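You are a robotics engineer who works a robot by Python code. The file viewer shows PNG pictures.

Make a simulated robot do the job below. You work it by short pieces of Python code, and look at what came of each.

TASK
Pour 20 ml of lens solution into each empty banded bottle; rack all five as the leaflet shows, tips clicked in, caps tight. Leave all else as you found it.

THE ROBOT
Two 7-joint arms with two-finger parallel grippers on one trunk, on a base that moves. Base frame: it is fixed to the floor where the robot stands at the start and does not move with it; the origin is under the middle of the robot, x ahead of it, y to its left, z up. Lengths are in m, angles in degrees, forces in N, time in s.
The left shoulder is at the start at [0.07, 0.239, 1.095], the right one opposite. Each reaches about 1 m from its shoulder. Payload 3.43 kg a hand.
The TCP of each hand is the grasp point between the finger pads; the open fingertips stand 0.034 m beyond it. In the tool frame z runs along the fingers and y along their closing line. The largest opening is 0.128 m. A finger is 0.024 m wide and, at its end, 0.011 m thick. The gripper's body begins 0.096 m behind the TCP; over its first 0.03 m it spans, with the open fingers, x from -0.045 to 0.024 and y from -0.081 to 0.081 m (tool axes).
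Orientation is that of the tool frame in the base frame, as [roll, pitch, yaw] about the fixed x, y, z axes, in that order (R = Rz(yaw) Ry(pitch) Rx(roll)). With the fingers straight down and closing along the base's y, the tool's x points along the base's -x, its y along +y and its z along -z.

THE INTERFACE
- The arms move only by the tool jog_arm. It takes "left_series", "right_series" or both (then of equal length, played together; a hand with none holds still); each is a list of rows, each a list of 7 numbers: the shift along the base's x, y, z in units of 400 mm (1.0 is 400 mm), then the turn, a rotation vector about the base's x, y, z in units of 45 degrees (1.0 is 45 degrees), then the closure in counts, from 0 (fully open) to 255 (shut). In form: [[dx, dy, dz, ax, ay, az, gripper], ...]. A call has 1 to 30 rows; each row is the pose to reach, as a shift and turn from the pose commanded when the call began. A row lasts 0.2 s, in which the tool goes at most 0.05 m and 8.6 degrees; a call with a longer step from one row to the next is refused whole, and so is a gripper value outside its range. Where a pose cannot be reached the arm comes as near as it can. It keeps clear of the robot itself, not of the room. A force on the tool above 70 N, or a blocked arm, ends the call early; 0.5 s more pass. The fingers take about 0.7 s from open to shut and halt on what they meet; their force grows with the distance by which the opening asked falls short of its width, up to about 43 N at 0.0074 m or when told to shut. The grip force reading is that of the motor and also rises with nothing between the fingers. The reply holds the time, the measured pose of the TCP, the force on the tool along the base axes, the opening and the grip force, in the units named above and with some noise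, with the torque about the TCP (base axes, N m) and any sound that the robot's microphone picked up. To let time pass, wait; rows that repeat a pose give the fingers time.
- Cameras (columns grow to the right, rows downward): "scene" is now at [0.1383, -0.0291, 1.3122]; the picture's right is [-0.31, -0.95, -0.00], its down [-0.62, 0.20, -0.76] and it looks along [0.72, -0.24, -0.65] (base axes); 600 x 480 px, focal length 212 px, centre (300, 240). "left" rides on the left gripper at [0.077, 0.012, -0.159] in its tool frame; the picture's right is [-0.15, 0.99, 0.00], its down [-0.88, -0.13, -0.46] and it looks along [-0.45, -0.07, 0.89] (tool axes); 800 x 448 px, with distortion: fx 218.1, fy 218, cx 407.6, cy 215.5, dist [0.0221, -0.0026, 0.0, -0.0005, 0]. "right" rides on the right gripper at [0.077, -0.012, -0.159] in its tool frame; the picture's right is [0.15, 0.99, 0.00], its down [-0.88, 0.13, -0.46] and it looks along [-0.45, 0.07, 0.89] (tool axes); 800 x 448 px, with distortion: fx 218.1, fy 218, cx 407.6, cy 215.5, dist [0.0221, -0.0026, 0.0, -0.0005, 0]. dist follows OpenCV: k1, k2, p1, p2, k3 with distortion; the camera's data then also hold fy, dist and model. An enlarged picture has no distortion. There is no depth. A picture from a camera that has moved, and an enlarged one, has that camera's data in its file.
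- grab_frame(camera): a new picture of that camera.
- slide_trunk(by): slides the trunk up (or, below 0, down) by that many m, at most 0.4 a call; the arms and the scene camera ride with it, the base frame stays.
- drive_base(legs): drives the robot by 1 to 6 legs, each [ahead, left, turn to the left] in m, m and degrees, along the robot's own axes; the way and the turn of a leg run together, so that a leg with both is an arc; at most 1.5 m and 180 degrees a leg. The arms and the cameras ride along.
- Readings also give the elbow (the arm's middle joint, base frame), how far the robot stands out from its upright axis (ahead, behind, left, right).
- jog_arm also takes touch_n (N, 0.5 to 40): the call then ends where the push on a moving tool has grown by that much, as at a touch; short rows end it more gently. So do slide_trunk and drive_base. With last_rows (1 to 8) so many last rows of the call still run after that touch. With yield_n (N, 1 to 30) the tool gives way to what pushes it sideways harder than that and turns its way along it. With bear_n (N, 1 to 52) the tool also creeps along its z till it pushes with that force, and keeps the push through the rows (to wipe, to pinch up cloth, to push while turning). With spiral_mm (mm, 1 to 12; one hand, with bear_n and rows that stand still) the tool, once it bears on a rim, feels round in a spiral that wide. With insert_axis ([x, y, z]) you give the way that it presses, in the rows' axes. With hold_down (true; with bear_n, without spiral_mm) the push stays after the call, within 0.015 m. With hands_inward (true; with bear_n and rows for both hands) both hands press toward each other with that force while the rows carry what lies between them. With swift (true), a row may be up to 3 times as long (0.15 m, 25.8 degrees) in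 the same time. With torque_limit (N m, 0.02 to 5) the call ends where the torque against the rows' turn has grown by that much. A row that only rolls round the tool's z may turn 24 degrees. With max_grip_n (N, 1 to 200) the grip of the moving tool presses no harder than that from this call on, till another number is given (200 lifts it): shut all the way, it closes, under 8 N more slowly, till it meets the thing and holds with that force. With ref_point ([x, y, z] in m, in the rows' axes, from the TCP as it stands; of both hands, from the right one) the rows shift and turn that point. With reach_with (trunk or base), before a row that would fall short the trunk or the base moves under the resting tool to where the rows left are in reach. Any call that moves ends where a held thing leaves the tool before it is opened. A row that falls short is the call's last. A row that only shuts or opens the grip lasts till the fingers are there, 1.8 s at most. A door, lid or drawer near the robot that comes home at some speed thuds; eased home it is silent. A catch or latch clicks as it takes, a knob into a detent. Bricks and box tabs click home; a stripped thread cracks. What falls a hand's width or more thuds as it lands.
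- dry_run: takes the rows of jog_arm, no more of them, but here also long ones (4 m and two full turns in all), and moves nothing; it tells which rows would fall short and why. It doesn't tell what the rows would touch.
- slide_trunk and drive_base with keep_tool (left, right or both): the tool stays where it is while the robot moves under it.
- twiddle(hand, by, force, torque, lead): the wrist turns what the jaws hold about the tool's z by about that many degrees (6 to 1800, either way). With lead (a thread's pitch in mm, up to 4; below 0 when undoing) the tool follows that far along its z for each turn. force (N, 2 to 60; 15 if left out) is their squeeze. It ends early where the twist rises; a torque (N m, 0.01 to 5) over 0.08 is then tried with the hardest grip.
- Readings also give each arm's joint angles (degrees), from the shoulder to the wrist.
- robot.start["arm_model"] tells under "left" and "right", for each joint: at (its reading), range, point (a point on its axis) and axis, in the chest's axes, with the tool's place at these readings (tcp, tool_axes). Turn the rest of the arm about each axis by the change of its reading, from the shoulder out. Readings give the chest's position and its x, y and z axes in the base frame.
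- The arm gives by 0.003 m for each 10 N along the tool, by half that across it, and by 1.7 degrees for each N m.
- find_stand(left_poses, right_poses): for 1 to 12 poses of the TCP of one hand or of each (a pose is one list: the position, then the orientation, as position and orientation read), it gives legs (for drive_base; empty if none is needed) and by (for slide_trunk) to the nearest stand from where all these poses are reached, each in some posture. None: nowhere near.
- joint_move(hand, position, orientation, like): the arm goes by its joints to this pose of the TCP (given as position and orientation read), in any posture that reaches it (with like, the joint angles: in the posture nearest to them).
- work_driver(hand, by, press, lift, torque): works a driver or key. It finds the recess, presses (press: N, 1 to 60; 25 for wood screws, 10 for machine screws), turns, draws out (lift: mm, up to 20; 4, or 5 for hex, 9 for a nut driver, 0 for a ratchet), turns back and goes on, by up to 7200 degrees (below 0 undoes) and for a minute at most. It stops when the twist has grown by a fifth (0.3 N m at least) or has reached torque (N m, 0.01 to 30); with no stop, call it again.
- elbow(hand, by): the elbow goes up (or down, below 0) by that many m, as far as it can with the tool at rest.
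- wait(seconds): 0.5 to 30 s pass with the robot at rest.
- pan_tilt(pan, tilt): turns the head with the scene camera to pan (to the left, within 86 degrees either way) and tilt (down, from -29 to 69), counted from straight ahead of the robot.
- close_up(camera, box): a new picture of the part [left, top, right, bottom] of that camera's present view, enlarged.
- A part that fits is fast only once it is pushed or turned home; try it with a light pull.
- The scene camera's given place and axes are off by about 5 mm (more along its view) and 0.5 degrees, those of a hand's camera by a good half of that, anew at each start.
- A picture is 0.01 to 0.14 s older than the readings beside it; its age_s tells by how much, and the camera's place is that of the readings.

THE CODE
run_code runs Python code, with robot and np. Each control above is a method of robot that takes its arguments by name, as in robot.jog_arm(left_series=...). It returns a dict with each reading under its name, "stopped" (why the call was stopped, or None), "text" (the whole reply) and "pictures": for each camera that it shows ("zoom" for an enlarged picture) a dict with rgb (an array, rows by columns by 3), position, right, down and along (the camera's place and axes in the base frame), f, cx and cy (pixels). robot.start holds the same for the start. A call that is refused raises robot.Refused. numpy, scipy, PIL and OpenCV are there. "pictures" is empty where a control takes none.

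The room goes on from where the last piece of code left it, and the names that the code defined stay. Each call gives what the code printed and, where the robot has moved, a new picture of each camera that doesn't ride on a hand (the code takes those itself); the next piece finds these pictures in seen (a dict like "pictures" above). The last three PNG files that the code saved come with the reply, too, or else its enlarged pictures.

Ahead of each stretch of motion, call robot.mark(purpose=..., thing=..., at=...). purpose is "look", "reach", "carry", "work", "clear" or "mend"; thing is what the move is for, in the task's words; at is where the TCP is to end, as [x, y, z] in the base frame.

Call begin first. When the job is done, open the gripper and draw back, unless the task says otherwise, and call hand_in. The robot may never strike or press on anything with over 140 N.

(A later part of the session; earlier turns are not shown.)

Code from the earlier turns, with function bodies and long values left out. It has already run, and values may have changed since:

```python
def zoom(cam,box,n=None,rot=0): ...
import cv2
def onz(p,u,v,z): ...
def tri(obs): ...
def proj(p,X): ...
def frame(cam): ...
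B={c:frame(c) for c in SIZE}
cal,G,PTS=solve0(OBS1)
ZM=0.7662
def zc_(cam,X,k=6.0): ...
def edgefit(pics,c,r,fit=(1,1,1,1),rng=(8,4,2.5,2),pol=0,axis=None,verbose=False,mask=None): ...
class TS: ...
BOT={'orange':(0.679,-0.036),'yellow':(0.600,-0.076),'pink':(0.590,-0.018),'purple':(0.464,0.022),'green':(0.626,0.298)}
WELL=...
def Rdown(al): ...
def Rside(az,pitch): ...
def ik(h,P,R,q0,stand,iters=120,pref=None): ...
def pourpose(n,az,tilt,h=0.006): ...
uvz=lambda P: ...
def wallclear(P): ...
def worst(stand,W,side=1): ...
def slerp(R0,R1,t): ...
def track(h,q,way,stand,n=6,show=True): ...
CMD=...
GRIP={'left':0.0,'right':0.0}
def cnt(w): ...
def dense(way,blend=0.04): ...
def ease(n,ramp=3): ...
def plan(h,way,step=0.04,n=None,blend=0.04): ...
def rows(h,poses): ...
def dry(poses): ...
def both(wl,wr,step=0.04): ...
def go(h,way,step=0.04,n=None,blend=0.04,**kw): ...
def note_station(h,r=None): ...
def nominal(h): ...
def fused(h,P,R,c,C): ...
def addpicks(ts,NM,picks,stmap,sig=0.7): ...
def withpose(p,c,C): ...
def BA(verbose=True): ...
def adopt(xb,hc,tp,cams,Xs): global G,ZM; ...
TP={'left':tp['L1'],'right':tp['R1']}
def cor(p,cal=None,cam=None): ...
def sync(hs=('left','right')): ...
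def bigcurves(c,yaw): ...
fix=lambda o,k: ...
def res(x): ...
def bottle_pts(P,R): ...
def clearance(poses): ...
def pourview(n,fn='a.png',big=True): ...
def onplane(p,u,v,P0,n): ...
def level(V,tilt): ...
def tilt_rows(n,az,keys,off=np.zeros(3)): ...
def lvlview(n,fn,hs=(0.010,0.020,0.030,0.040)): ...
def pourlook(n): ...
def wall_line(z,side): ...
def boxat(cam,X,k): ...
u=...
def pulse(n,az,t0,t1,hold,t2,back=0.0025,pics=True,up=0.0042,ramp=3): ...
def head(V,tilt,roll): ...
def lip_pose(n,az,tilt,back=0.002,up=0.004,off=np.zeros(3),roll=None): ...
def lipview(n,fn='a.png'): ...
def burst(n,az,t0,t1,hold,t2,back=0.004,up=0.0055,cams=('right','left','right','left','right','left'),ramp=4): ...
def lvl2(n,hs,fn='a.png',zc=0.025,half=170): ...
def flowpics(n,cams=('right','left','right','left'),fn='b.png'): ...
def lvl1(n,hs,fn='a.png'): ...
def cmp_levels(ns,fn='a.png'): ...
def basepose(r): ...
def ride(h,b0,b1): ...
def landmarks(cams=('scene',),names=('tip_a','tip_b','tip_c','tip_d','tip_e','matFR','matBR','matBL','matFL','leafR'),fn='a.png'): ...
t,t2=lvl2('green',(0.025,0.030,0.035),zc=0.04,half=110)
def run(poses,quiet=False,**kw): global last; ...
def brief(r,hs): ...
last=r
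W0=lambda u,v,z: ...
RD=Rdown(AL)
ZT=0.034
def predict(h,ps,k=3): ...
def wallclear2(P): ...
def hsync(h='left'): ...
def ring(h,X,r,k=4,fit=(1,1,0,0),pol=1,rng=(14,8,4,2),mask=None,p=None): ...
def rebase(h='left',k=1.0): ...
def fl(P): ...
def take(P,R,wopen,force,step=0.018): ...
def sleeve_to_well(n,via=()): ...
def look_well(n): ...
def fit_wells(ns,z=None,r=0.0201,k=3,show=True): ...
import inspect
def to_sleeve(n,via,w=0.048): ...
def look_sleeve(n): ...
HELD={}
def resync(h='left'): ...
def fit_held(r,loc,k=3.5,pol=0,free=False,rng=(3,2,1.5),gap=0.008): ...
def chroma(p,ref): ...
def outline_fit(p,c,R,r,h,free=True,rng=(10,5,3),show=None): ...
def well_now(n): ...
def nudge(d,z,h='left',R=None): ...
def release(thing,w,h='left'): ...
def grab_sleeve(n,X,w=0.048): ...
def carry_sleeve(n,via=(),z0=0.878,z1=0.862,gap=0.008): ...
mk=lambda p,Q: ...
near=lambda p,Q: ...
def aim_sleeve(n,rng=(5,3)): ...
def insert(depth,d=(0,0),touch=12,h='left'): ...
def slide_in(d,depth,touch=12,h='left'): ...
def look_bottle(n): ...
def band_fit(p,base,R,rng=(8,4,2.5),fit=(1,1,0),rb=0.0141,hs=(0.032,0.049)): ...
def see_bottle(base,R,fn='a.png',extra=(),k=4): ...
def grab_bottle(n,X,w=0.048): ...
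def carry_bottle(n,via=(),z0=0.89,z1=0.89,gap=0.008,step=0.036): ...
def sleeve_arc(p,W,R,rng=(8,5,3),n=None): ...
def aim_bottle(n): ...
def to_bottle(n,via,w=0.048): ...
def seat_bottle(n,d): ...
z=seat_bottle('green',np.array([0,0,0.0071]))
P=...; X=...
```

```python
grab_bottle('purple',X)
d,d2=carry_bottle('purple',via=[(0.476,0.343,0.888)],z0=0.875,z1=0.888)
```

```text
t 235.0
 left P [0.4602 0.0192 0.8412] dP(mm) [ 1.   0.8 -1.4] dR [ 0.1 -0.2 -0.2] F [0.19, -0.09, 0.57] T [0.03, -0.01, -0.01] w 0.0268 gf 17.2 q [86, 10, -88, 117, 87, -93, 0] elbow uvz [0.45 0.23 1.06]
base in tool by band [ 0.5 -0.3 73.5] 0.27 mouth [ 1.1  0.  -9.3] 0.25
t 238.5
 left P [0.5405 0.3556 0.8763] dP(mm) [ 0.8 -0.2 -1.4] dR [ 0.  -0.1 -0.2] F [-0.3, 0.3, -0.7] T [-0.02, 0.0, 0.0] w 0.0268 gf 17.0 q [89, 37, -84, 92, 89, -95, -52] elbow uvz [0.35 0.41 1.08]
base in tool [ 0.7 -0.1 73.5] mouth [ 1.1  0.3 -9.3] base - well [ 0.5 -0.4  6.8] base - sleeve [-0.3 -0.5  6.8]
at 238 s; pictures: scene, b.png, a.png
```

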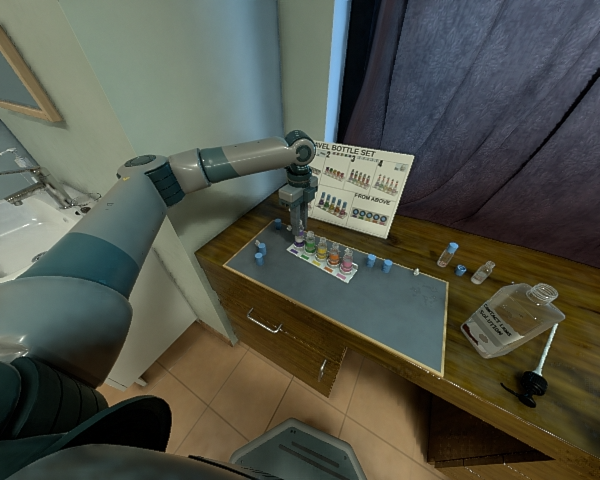

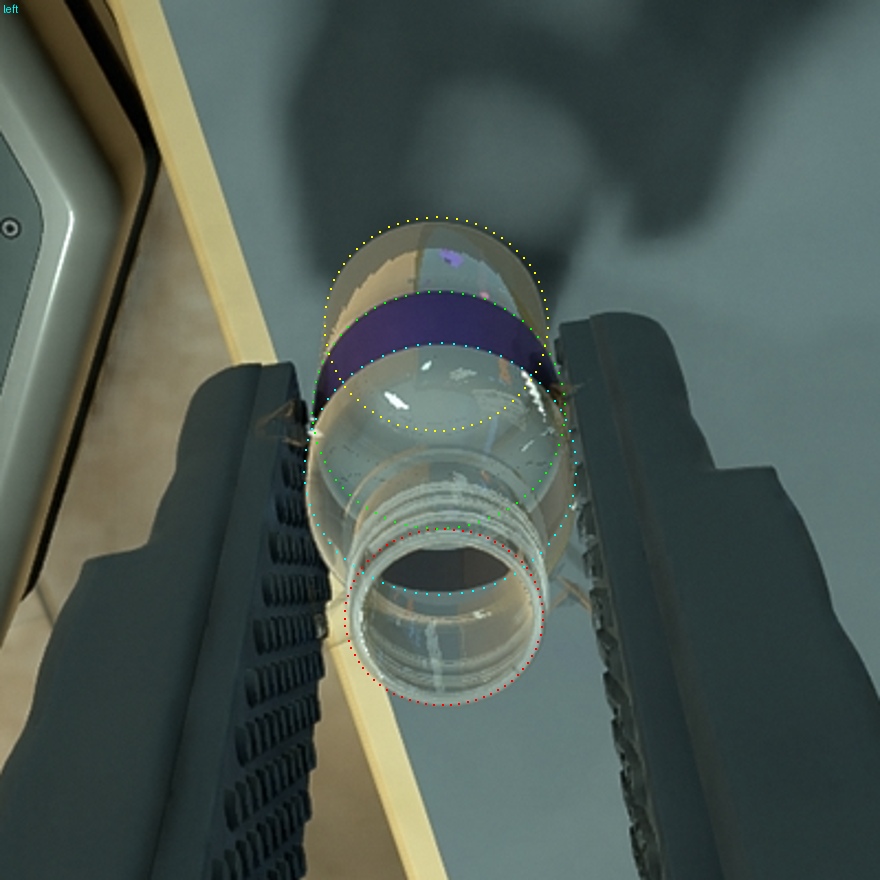

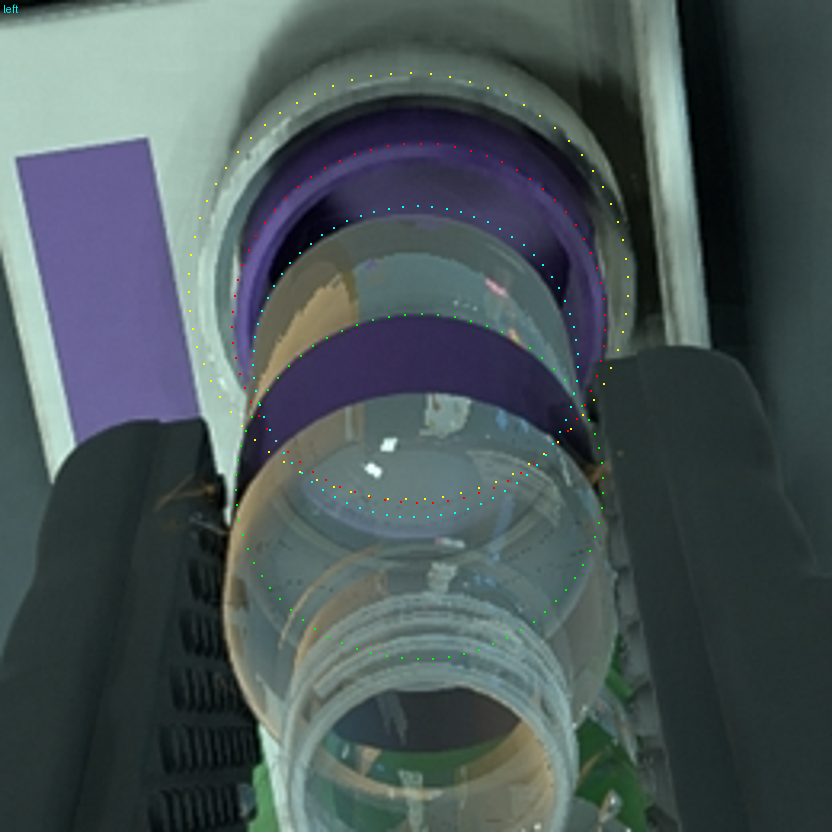

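```python
z=seat_bottle('purple',np.array([-0.0003,-0.0004,0.0068]))
B['scene']=frame('scene')
a=zoom('scene',[300,150,420,246],'a.png')
t=TS(2,45,9)
for k in ('tip_b','tip_a'):
    X=PTS[k]-[0,0,0.012]; p=zc_('scene',X,6); t.add(p,X,[],k)
X=PTS['tip_c']-[0,0,0.012]; p=zc_('left',X,6); t.add(p,X,[],'c')
X=PTS['tip_d']-[0,0,0.012]; p=zc_('left',X,6); t.add(p,X,[],'d')
t.save('b.png')
```

```text
t 240.5
 left P [0.5398 0.3554 0.8487] dP(mm) [-0.2 -0.8  2.8] dR [ 0.2 -0.4 -0.1] F [0.7, 0.9, 5.1] T [0.04, -0.1, -0.04] w 0.0268 gf 17.1 q [86, 37, -84, 92, 87, -93, -52] elbow uvz [0.35 0.41 1.07]
base z over mat 0.0068
at 240 s; pictures: scene, a.png, b.png
```

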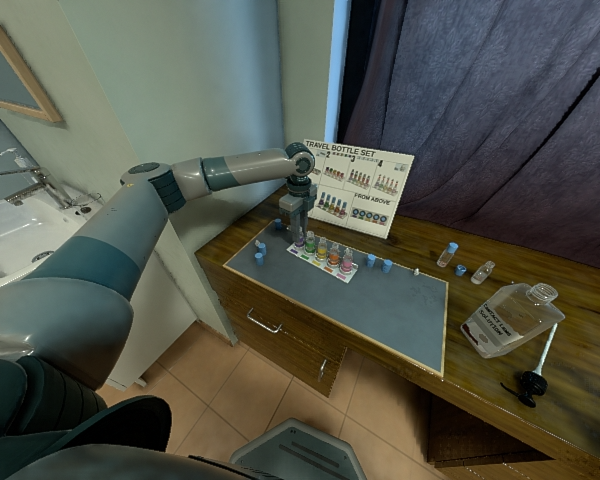

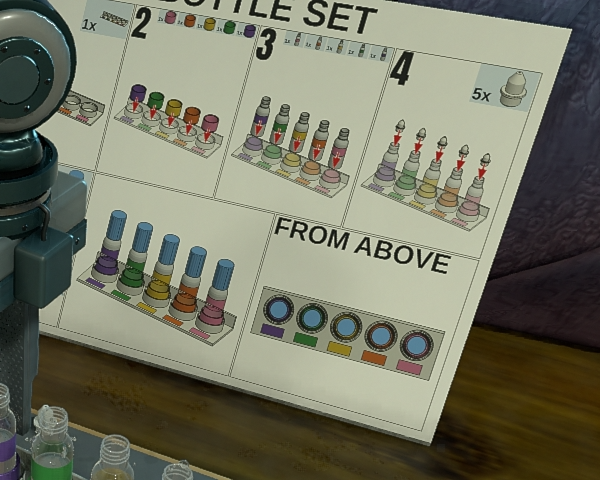

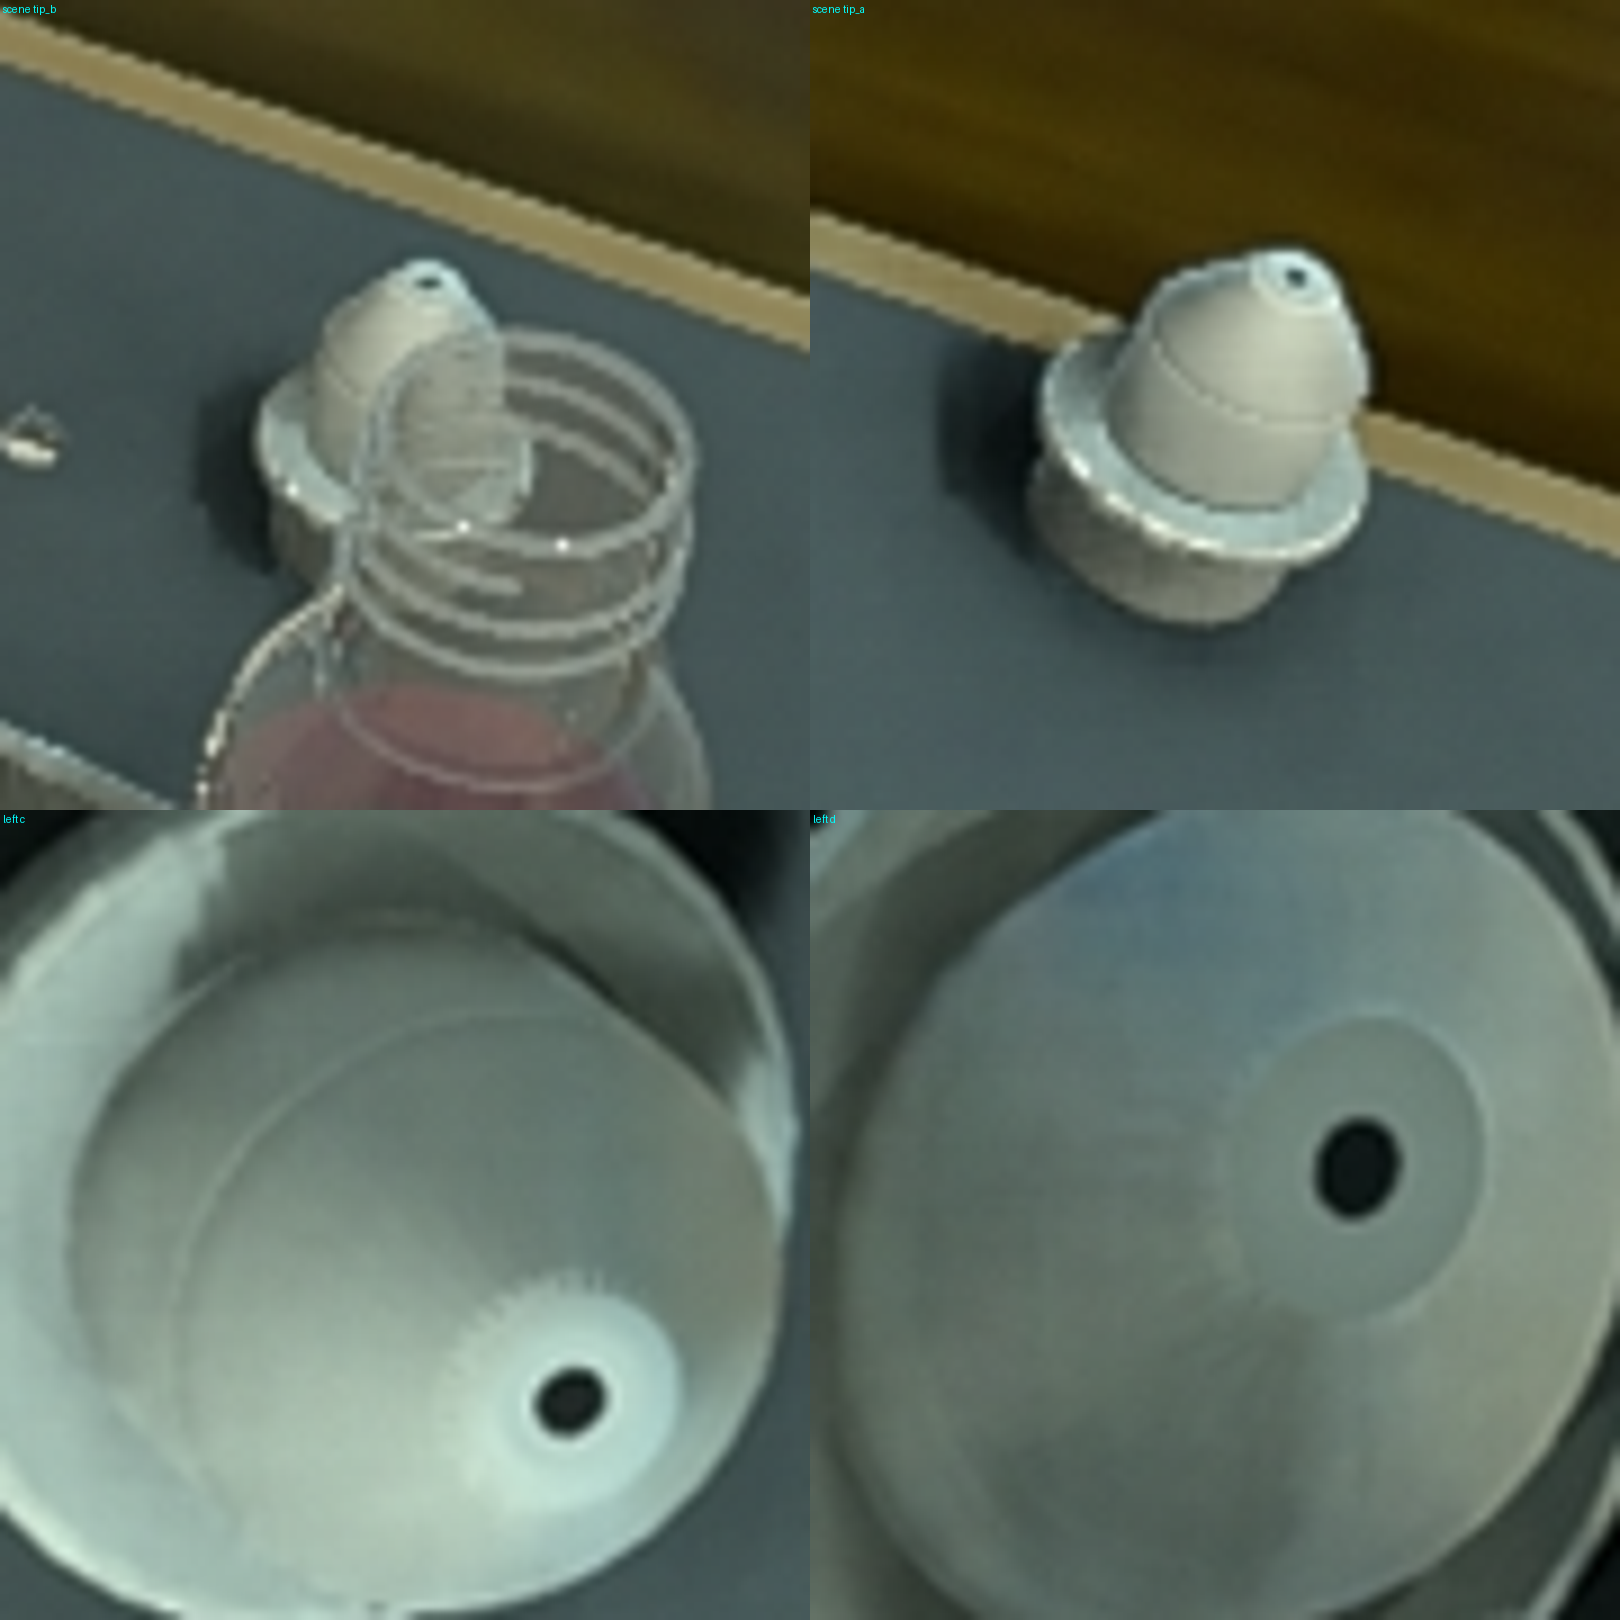

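```python
hsync()
def hole(p,X,w=25):
    "the dark hole on a tip's top, near the projection of X"
    im=np.asarray(p['rgb']).astype('float32').mean(2); u=proj(p,np.array(X)[None])[0]; x0,y0=int(u[0]),int(u[1])
    s=p['f']*0.0006/((np.array(X)-p['position'])@p['along']); 
    d=cv2.GaussianBlur(im,(0,0),max(0.8,s*0.7)); 
    k=int(round(s*2.2)); ring_=np.zeros((2*k+3,2*k+3),'float32'); cv2.circle(ring_,(k+1,k+1),k,1,1); mn=cv2.erode(d,ring_.astype('uint8'))
    sc=(mn-d)[y0-w:y0+w+1,x0-w:x0+w+1]; j=np.unravel_index(sc.argmax(),sc.shape); cy,cx=j[0]+y0-w,j[1]+x0-w
    yy,xx=np.mgrid[cy-k:cy+k+1,cx-k:cx+k+1]; v=im[cy-k:cy+k+1,cx-k:cx+k+1]; wt=np.clip((mn[cy,cx]+d[cy,cx])/2-v,0,None)*((xx-cx)**2+(yy-cy)**2<=k*k)
    return np.array([(xx*wt).sum(),(yy*wt).sum()])/wt.sum()
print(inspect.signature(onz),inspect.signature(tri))
TM=[(0.0,0.007),(0.007,0.0088),(0.0088,0.0088),(0.0088,0.0058),(0.016,0.0058),(0.0241,0.0018)]
t=TS(2,90,5); 
X=PTS['tip_c']; p=zc_('left',X-[0,0,0.012],6); u=hole(p,X); H=onz(p,u,X[2]); print(u,H-X)
t.add(p,H-[0,0,0.012],[(H-[0,0,0.0241-h],r) for h,r in TM])
t2=TS(2,30,15)
X=PTS['tip_a']; p2=zc_('scene',X-[0,0,0.012],6); u=hole(p2,X,8); H2=onz(p2,u,X[2]); print(u,H2-X)
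t2.add(p2,H2-[0,0,0.012],[(H2-[0,0,0.0241-h],r) for h,r in TM])
t.save('a.png'); t2.save('b.png')
```

```text
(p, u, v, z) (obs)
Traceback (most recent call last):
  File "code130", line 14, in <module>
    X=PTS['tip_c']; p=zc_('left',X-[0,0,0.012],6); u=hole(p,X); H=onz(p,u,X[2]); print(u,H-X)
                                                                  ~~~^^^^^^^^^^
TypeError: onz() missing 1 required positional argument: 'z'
at 240 s; pictures: 838_zoom.png
```

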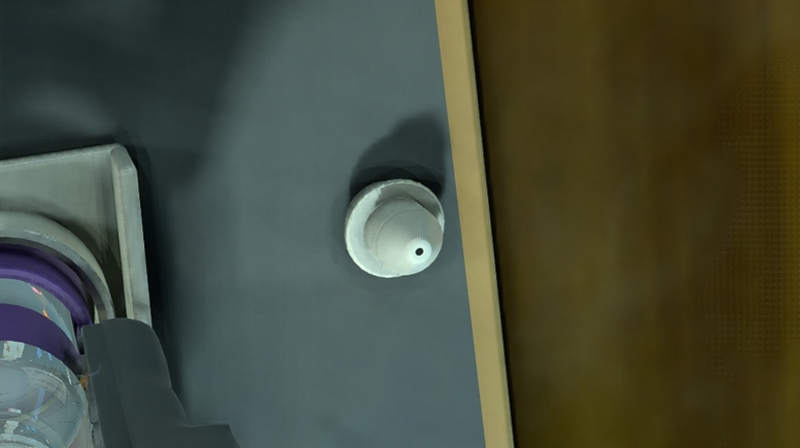

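```python
t=TS(2,70,6); 
X=PTS['tip_c']; p=zc_('left',X-[0,0,0.012],6); u=hole(p,X); H=onz(p,*u,X[2]); print(u,H-X)
t.add(p,H-[0,0,0.012],[(H-[0,0,0.0241-h],r) for h,r in TM])
X=PTS['tip_d']; p=zc_('left',X-[0,0,0.012],6); u=hole(p,X); H=onz(p,*u,X[2]); print(u,H-X)
t.add(p,H-[0,0,0.012],[(H-[0,0,0.0241-h],r) for h,r in TM])
t2=TS(1,28,15)
X=PTS['tip_a']; p2=zc_('scene',X-[0,0,0.012],6); u=hole(p2,X,8); H2=onz(p2,*u,X[2]); print(u,H2-X)
t2.add(p2,H2-[0,0,0.012],[(H2-[0,0,0.0241-h],r) for h,r in TM])
t.save('a.png'); t2.save('b.png')
```

```text
[418.9325 251.2394] [-0.0003 -0.0003  0.    ]
[415.2951 228.3357] [-0.0004 -0.0003  0.    ]
[304.5456 226.3378] [-0.0005 -0.0002  0.    ]
at 240 s; pictures: a.png, b.png
```

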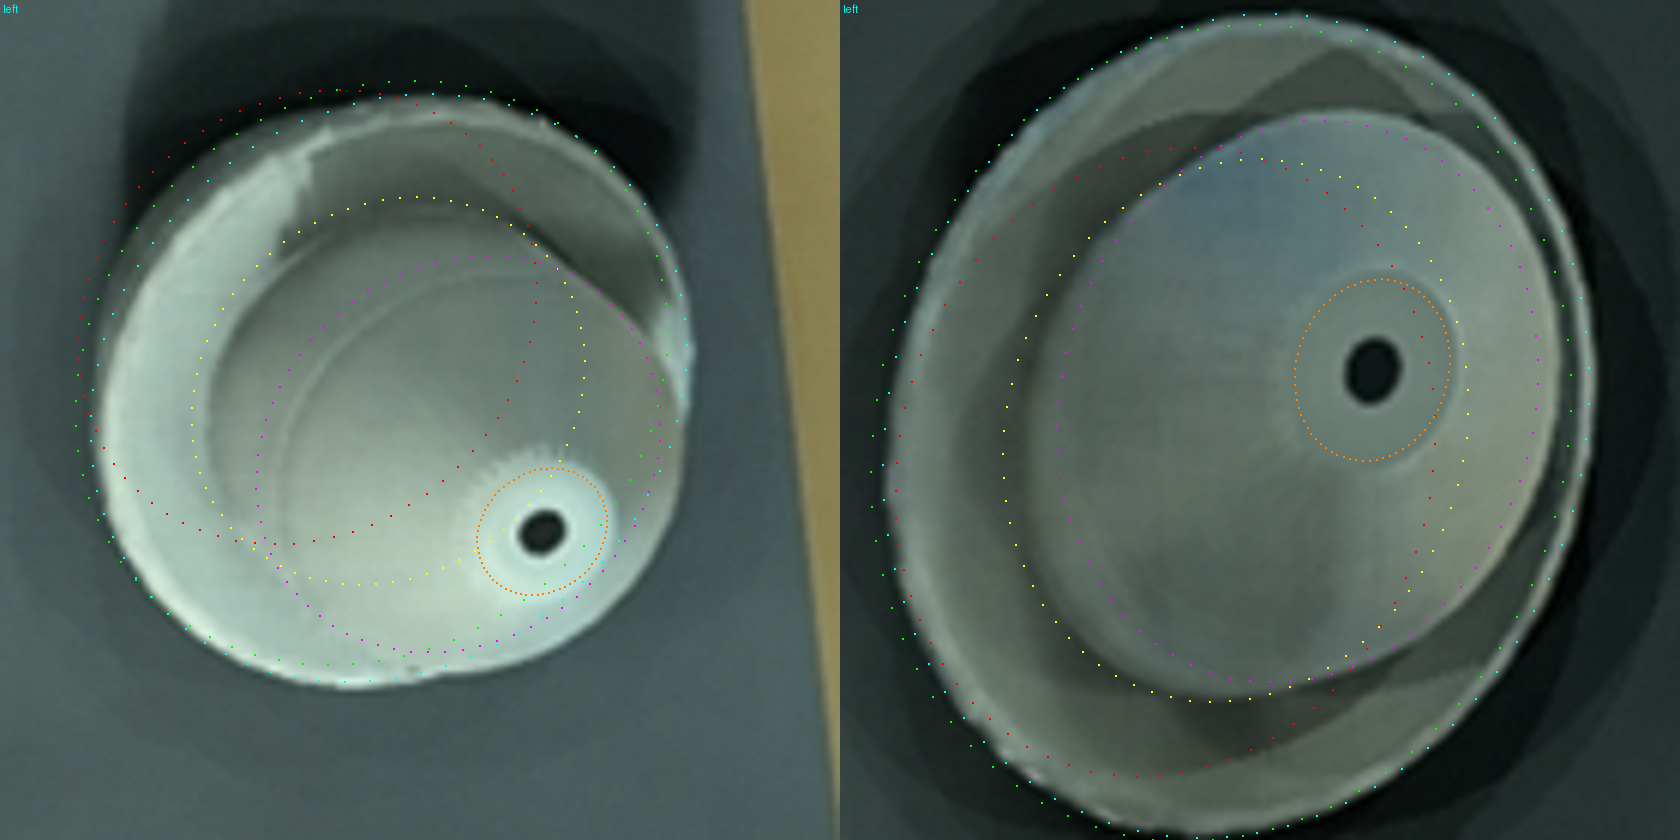

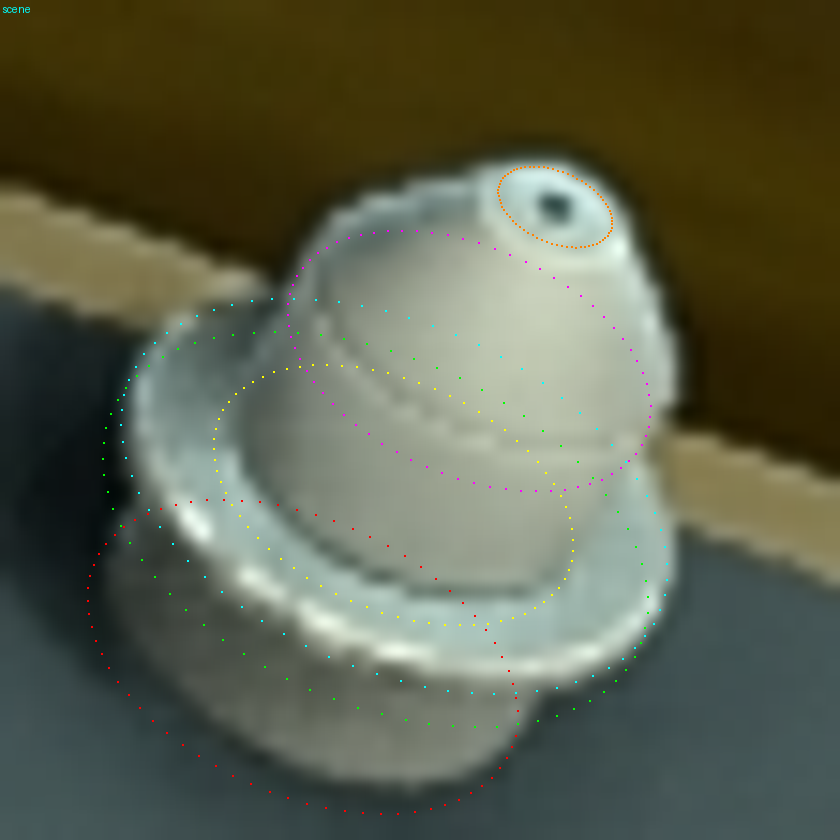

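```python
ZH=0.7927; FL=0.0140   # hole height on the mat, flange top below the hole
TG=ZH-FL+0.0008+ZT     # TCP height for the grip
def see_tip(X,R,fn='a.png',w=25):
    p=zc_('left',np.array(X)+R[:,2]*0.010,6); u=hole(p,X,w); H=onz(p,*u,X[2]); P,Rt=TP['left']
    F=H+R[:,2]*(FL+0.0004); near=lambda p,Q:((Q-F)@R[:,0]>0.002)*1.0
    f,e=edgefit([p],F,0.0087,(1,1,0,0),rng=(5,3,2),pol=1,mask=near)
    print('hole in tool',(Rt.T@(H-P)*1000).round(1),'flange',(Rt.T@(f[:3]-P)*1000).round(1))
    t=TS(1,130,3); t.add(p,H+R[:,2]*0.010,[(H,0.002),(f[:3],0.0087),(H+R[:,2]*0.0057,0.0058)]); t.save(fn)
    return H,f[:3],p
def to_tip(k,via,w=0.028):
    hov=np.array([*PTS[k][:2],TG+0.020])
    robot.mark(purpose='reach',thing='dropper tip',at=fl(hov-[0,0,0.020]))
    way=[(np.array(v),RD,cnt(w),0.02) for v in via]+[(hov,RD,cnt(w))]
    way[0]=(way[0][0],RD,GRIP['left'] if GRIP['left']<cnt(w) else cnt(w),0.02)
    ps=plan('left',way,0.045); predict('left',ps)
    run({'left':ps}); hsync(); return see_tip(np.array([*PTS[k][:2],ZH]),RD,w=35)
resync(); CMD['left'][0][2]-=0.0015; release('purple bottle',0.040); P=CMD['left'][0]
H,F,p=to_tip('tip_d',[(P[0],P[1],0.912),(0.575,0.44,0.90),(*PTS['tip_d'][:2],0.87)])
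```

```text
end q [ 87.  34. -89.  70.  88. -88. -71.] err 0.0 elbow [0.37 0.39 1.08] wall clearance 0.031
t 243.7
 left P [0.5841 0.4535 0.8306] dP(mm) [ 2.2 -0.2 -2.9] dR [ 0.3 -0.1 -0.2] F [0.2, -0.3, 0.5] T [-0.01, 0.02, -0.01] w 0.0286 gf 0.1 q [86, 34, -84, 70, 85, -92, -71] elbow uvz [0.36 0.39 1.06]
hole in tool [ 1.4 -1.6 38.4] flange [ 1.7 -1.6 52.8]
at 244 s; pictures: scene, a.png
```

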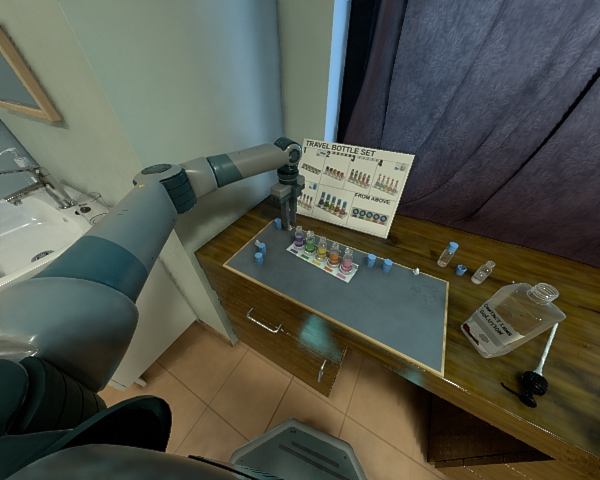

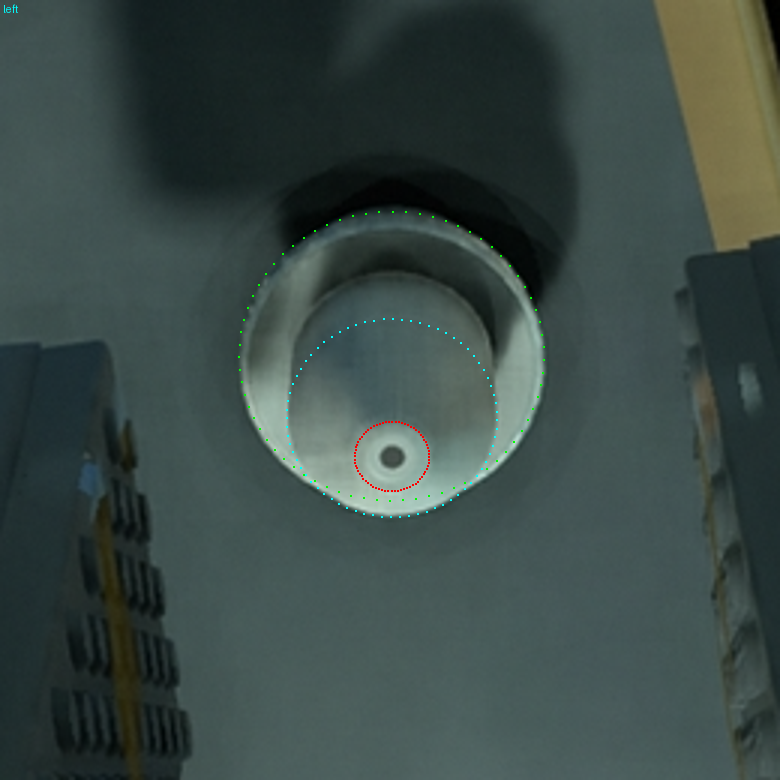

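```python
def grab_tip(H,w=0.022):
    resync(); P=np.array([H[0],H[1],TG+0.0004]); take(P,RD,w,30); P,R=hsync(); resync()
    H2,F2,p=see_tip(np.r_[(P+R@[0,0,0.021])[:2],ZH],RD,'b.png',w=30); HELD['hole']=R.T@(H2-P); HELD['flange']=R.T@(F2-P)
    return last['left_gripper_width']
grab_tip(H)
```

```text
t 246.0
 left P [0.5813 0.457  0.8142] dP(mm) [-0.5  2.3  0.3] dR [-0.2 -0.1 -0.2] F [0.07, -0.06, 0.01] T [0.01, -0.01, 0.02] w 0.0108 gf 24.1 q [84, 35, -84, 70, 85, -90, -72] elbow uvz [0.36 0.4  1.05]
hole in tool [-4.1  0.1 22. ] flange [-3.   0.4 36.4]
at 246 s; pictures: scene, b.png
```

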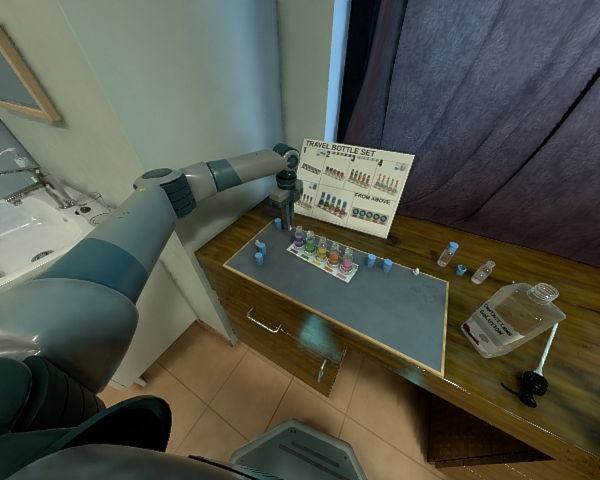

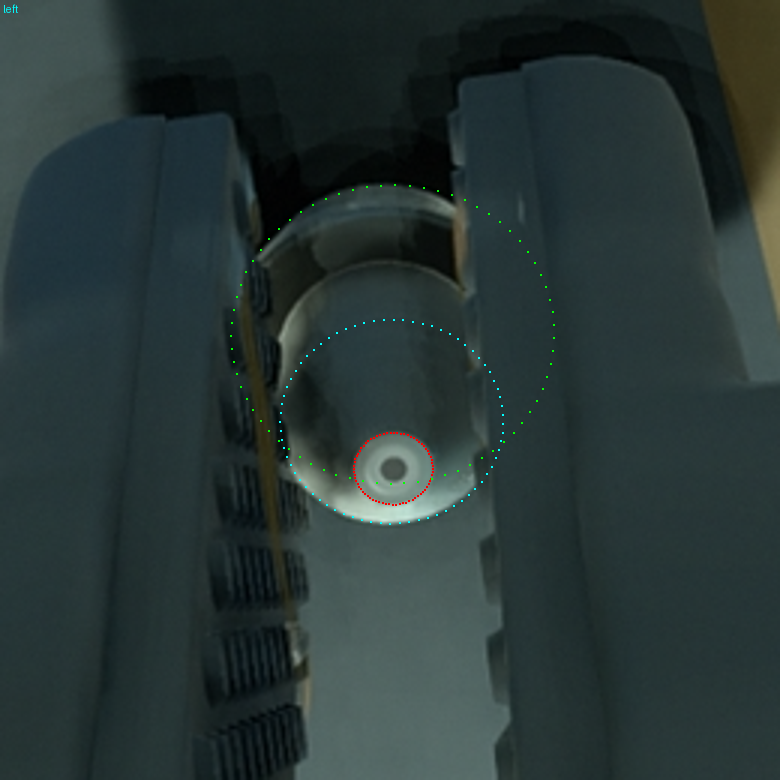

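```python
ZR=ZM+0.0062; ZN=ZR+0.0828   # a racked bottle's base and mouth
TH=0.0241
def aim_tip(n,fn='a.png'):
    P,R=hsync(); H0=P+R@HELD['hole']; p=zc_('left',H0+R[:,2]*0.022,6); u=hole(p,H0,12)
    o=p['position']; dvec=onz(p,*u,H0[2])-o; H=o+dvec*(((H0-o)@R[:,2])/(dvec@R[:,2])); bot=H+R[:,2]*TH
    x,e=band_fit(p,np.array([*WELL[n],ZR]),RD,rng=(14,8,4,2.5),); M=x+[0,0,0.0828]
    near=lambda p,Q:((Q-M)@R[:,0]>0.003)*1.0
    m,em=edgefit([p],M,0.0087,(1,1,0,0),rng=(4,3,2),pol=1,mask=near)
    print('hole in tool',(R.T@(H-P)*1000).round(1),'bottle - well',((x[:2]-WELL[n])*1000).round(1),round(e,2),'plug - band axis',((bot-M)*1000).round(1),'plug - mouth',((bot-m[:3])*1000).round(1))
    t=TS(1,130,3.3); t.add(p,H+R[:,2]*0.03,[(bot-R[:,2]*0.0012,0.007),(M,0.0087),(x+[0,0,0.049],0.0141),(x+[0,0,0.032],0.0141),(H,0.002)]); t.save(fn)
    B['scene']=frame('scene'); q=zc_('scene',M,6); t=TS(1,45,9); t.add(q,M+[0,0,0.004],[(bot,0.0065),(M,0.0087)]); t.save('b.png')
    return bot-M
def carry_tip(n,via=(),z0=0.885,gap=0.005):
    P0=CMD['left'][0].copy(); hov=np.array([*WELL[n],ZN+gap+TH])-RD@HELD['hole']
    robot.mark(purpose='carry',thing='dropper tip onto the %s bottle'%n,at=fl(hov-[0,0,gap]))
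    way=[(np.array([P0[0],P0[1],z0]),RD,None,0.03)]+[(np.array(v),RD,None,0.025) for v in via]+[(hov+[0,0,0.012],RD,None,0.012),(hov,RD)]
    go('left',way,0.042); return aim_tip(n)
d=carry_tip('purple',via=[(0.568,0.425,0.922)])
```

```text
t 248.1
 left P [0.5405 0.3601 0.9086] dP(mm) [ 1.9 -0.3 -0.1] dR [ 0.1 -0.1 -0.2] F [-0.2, -0.1, 0.2] T [-0.02, 0.02, 0.0] w 0.0108 gf 24.3 q [90, 37, -82, 91, 90, -98, -53] elbow uvz [0.35 0.41 1.09]
hole in tool [-4.2  0.1 22. ] bottle - well [-0.4 -0.1] 0.31 plug - band axis [ 1.  -0.5  4.8] plug - mouth [ 0.8 -0.6  4.8]
at 248 s; pictures: scene, a.png, b.png
```

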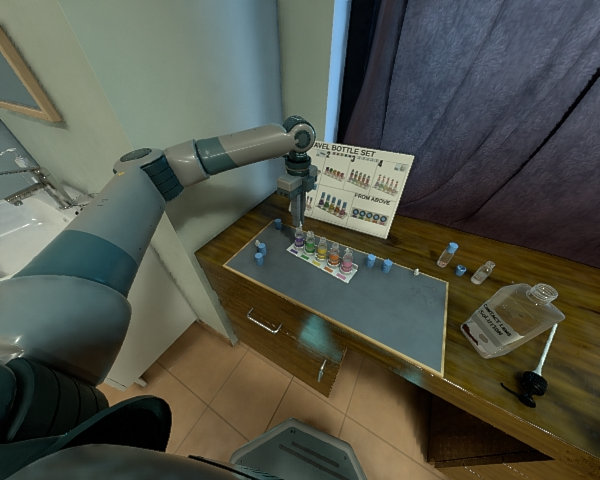

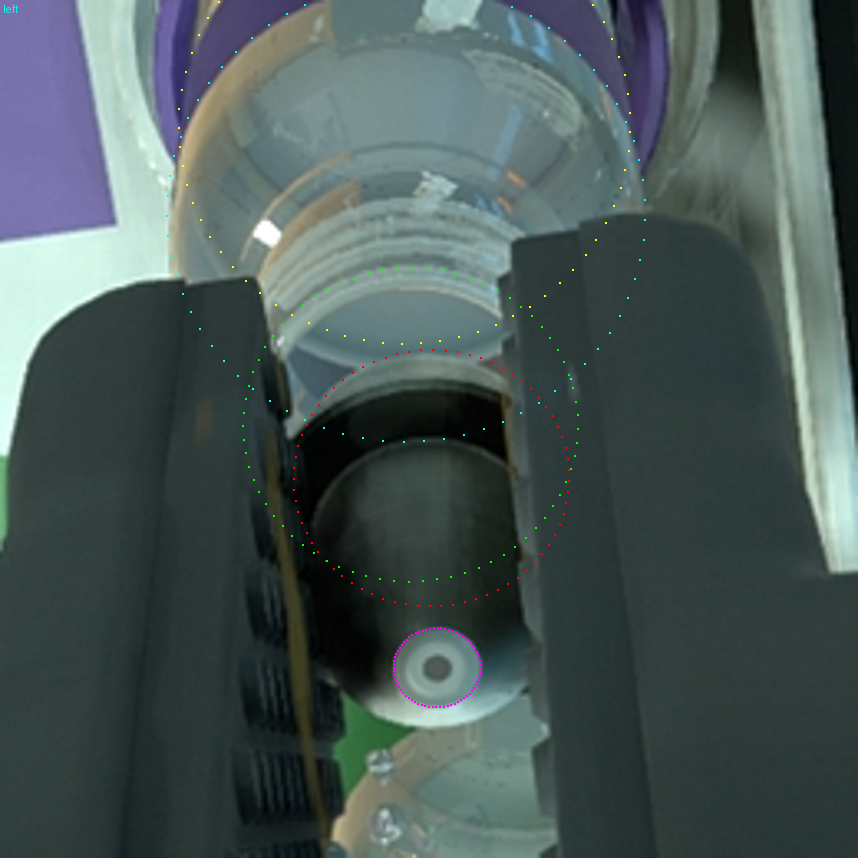

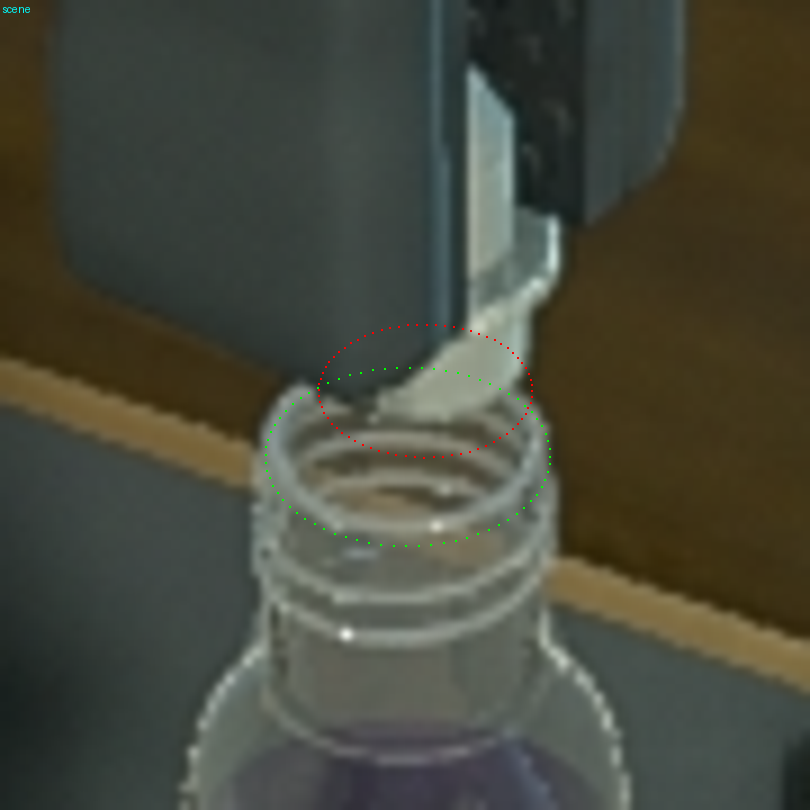

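```python
def heard(r): return [l for l in r['text'].split('\n') if any(k in l.lower() for k in ('sound','click','heard','thud','crack','snap','felt','spiral','sank'))]
robot.mark(purpose='work',thing='click the tip into the purple bottle',at=fl(CMD['left'][0]-[0,0,0.015]))
z0=TP['left'][0][2]
r=slide_in(np.array([0.0008,-0.0002,0.006]),0.011,touch=8); P,R=hsync(); print('sunk',round(z0-P[2],4),heard(r)); print(r['text'])
```

```text
t 250.0 STOP: stopped in row 5 (left hand): the force on the tool changed by as much as was asked; the commanded pose now lies on the row's line, as far along as the tool got
 left P [0.539  0.3596 0.8953] dP(mm) [ 1.2 -1.   0.1] dR [ 0.  -0.2 -0.2] F [0.6, 0.2, 0.3] T [-0.01, -0.03, -0.02] w 0.0107 gf 24.3 q [89, 37, -82, 92, 89, -98, -53] elbow uvz [0.35 0.41 1.08]
  * heard: snap
  * stopped in row 5 (left hand): the force on the tool changed by as much as was asked; the commanded pose now lies on the row's line, as far along as the tool got
sunk 0.0126 ['heard: snap']
t: 250.0
left_position: [0.539, 0.3596, 0.8953]
left_orientation: [179.8, 0.0, 98.9]
left_wrist_force: [0.6, 0.2, 0.3]
left_torque: [-0.01, -0.03, -0.02]
left_gripper_width: 0.0107
left_grasp_force: 24.3
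left_joint angles: [89.2, 37.2, -81.7, 91.5, 89.4, -97.6, -52.7]
left_elbow: [0.2253, 0.4882, 1.085]
right_position: [0.6112, -0.3827, 0.9445]
right_orientation: [179.7, -67.8, 62.2]
right_wrist_force: [0.4, 0.0, -0.2]
right_torque: [0.0, -0.03, -0.02]
right_gripper_width: 0.0604
right_grasp_force: 0.0
right_joint angles: [60.3, 119.8, -85.0, 128.7, 0.5, 23.9, -103.1]
right_elbow: [0.2405, -0.7271, 1.1806]
left joints allow a turn about the tool's z of: [110.0, -220.0]
trunk travel left (down, up): [-0.568, 0.372]
robot x, y, heading: [0.0439, -0.1212, 25.9]
stands out: [0.725, 0.299, 0.549, 0.695]
chest position: [0.0482, -0.1245, 1.0875]
chest axes: [[0.8993, 0.4374, -0.0025], [-0.4374, 0.8993, 0.0011], [0.0028, 0.0002, 1.0]]
head pan, tilt: [20.1, 42.0]
heard: snap
stopped in row 5 (left hand): the force on the tool changed by as much as was asked; the commanded pose now lies on the row's line, as far along as the tool got
at 250 s; pictures: scene
```

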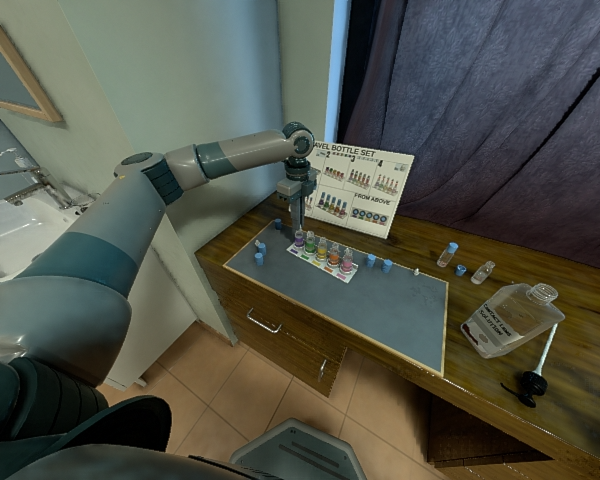

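```python
d=aim_tip('purple')
```

```text
hole in tool [-4.2 -0.  22. ] bottle - well [ 0.2 -0.6] 0.26 plug - band axis [ 0.1 -0.  -7.8] plug - mouth [ 0.1 -0.3 -7.8]
at 250 s; pictures: a.png, b.png
```

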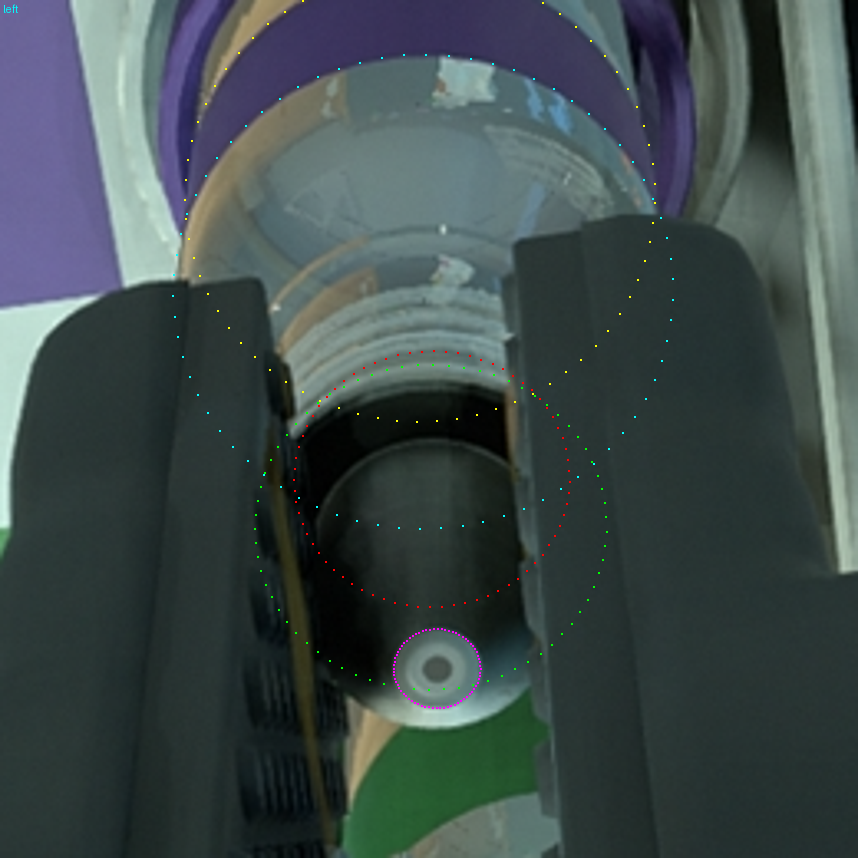

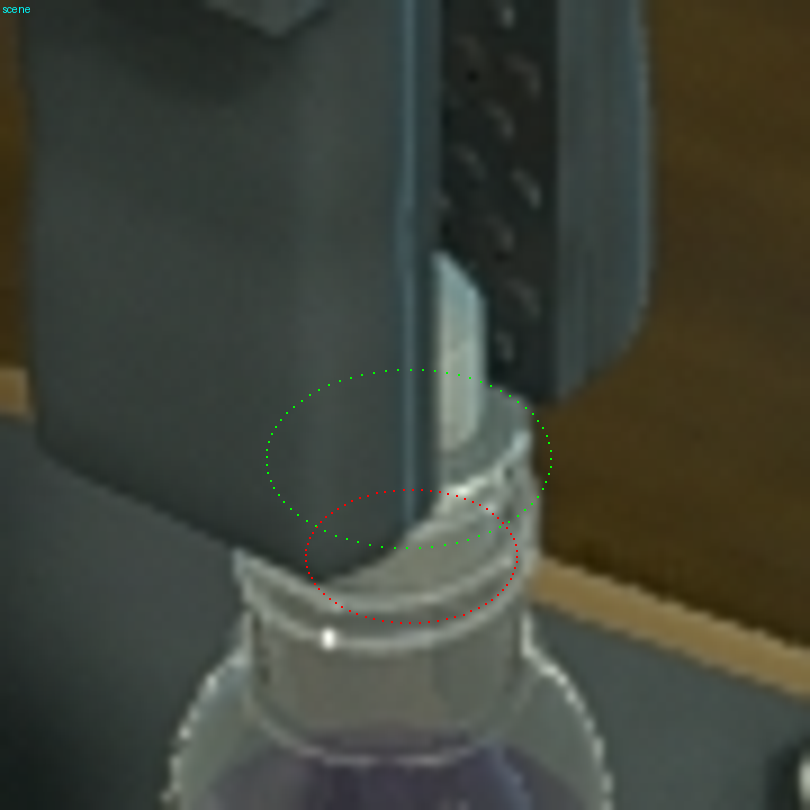

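```python
def band_px(n):
    "where the band's upper near edge lies in the hand's frame (height, mm)"
    P,R=hsync(); H=P+R@HELD['hole']; base=H+R[:,2]*(TH-0.0083+0.0828); p=zc_('left',base-R[:,2]*0.05,6)
    x,e=band_fit(p,base,R,rng=(12,6,3)); l=R.T@(x-base); return (l*1000).round(2)
def pull_check(n):
    a=band_px(n); resync(); P=CMD['left'][0].copy()
    robot.mark(purpose='work',thing='try the %s bottle\'s tip with a light pull'%n,at=fl(P+[0,0,0.005]))
    r=run({'left':[(P+[0,0,0.0025],RD,255),(P+[0,0,0.005],RD,255)]}); b=band_px(n)
    print('band in hand before/after',a,b,'lift',round(TP['left'][0][2]-P[2],4)); return np.abs(a-b).max()<0.4
ok=pull_check('purple'); print(ok)
```

```text
t 250.8
 left P [0.5407 0.359  0.9018] dP(mm) [ 1.8 -0.8  0.9] dR [ 0.1 -0.2 -0.2] F [0.3, -0.1, -0.8] T [0.04, -0.06, 0.02] w 0.0107 gf 23.9 q [90, 37, -82, 91, 90, -98, -52] elbow uvz [0.35 0.41 1.09]
band in hand before/after [ 0.18 -0.34 -0.  ] [ 0.23 -0.39  0.  ] lift 0.0062
True
at 251 s; pictures: scene, 866_zoom.png, 869_zoom.png
```

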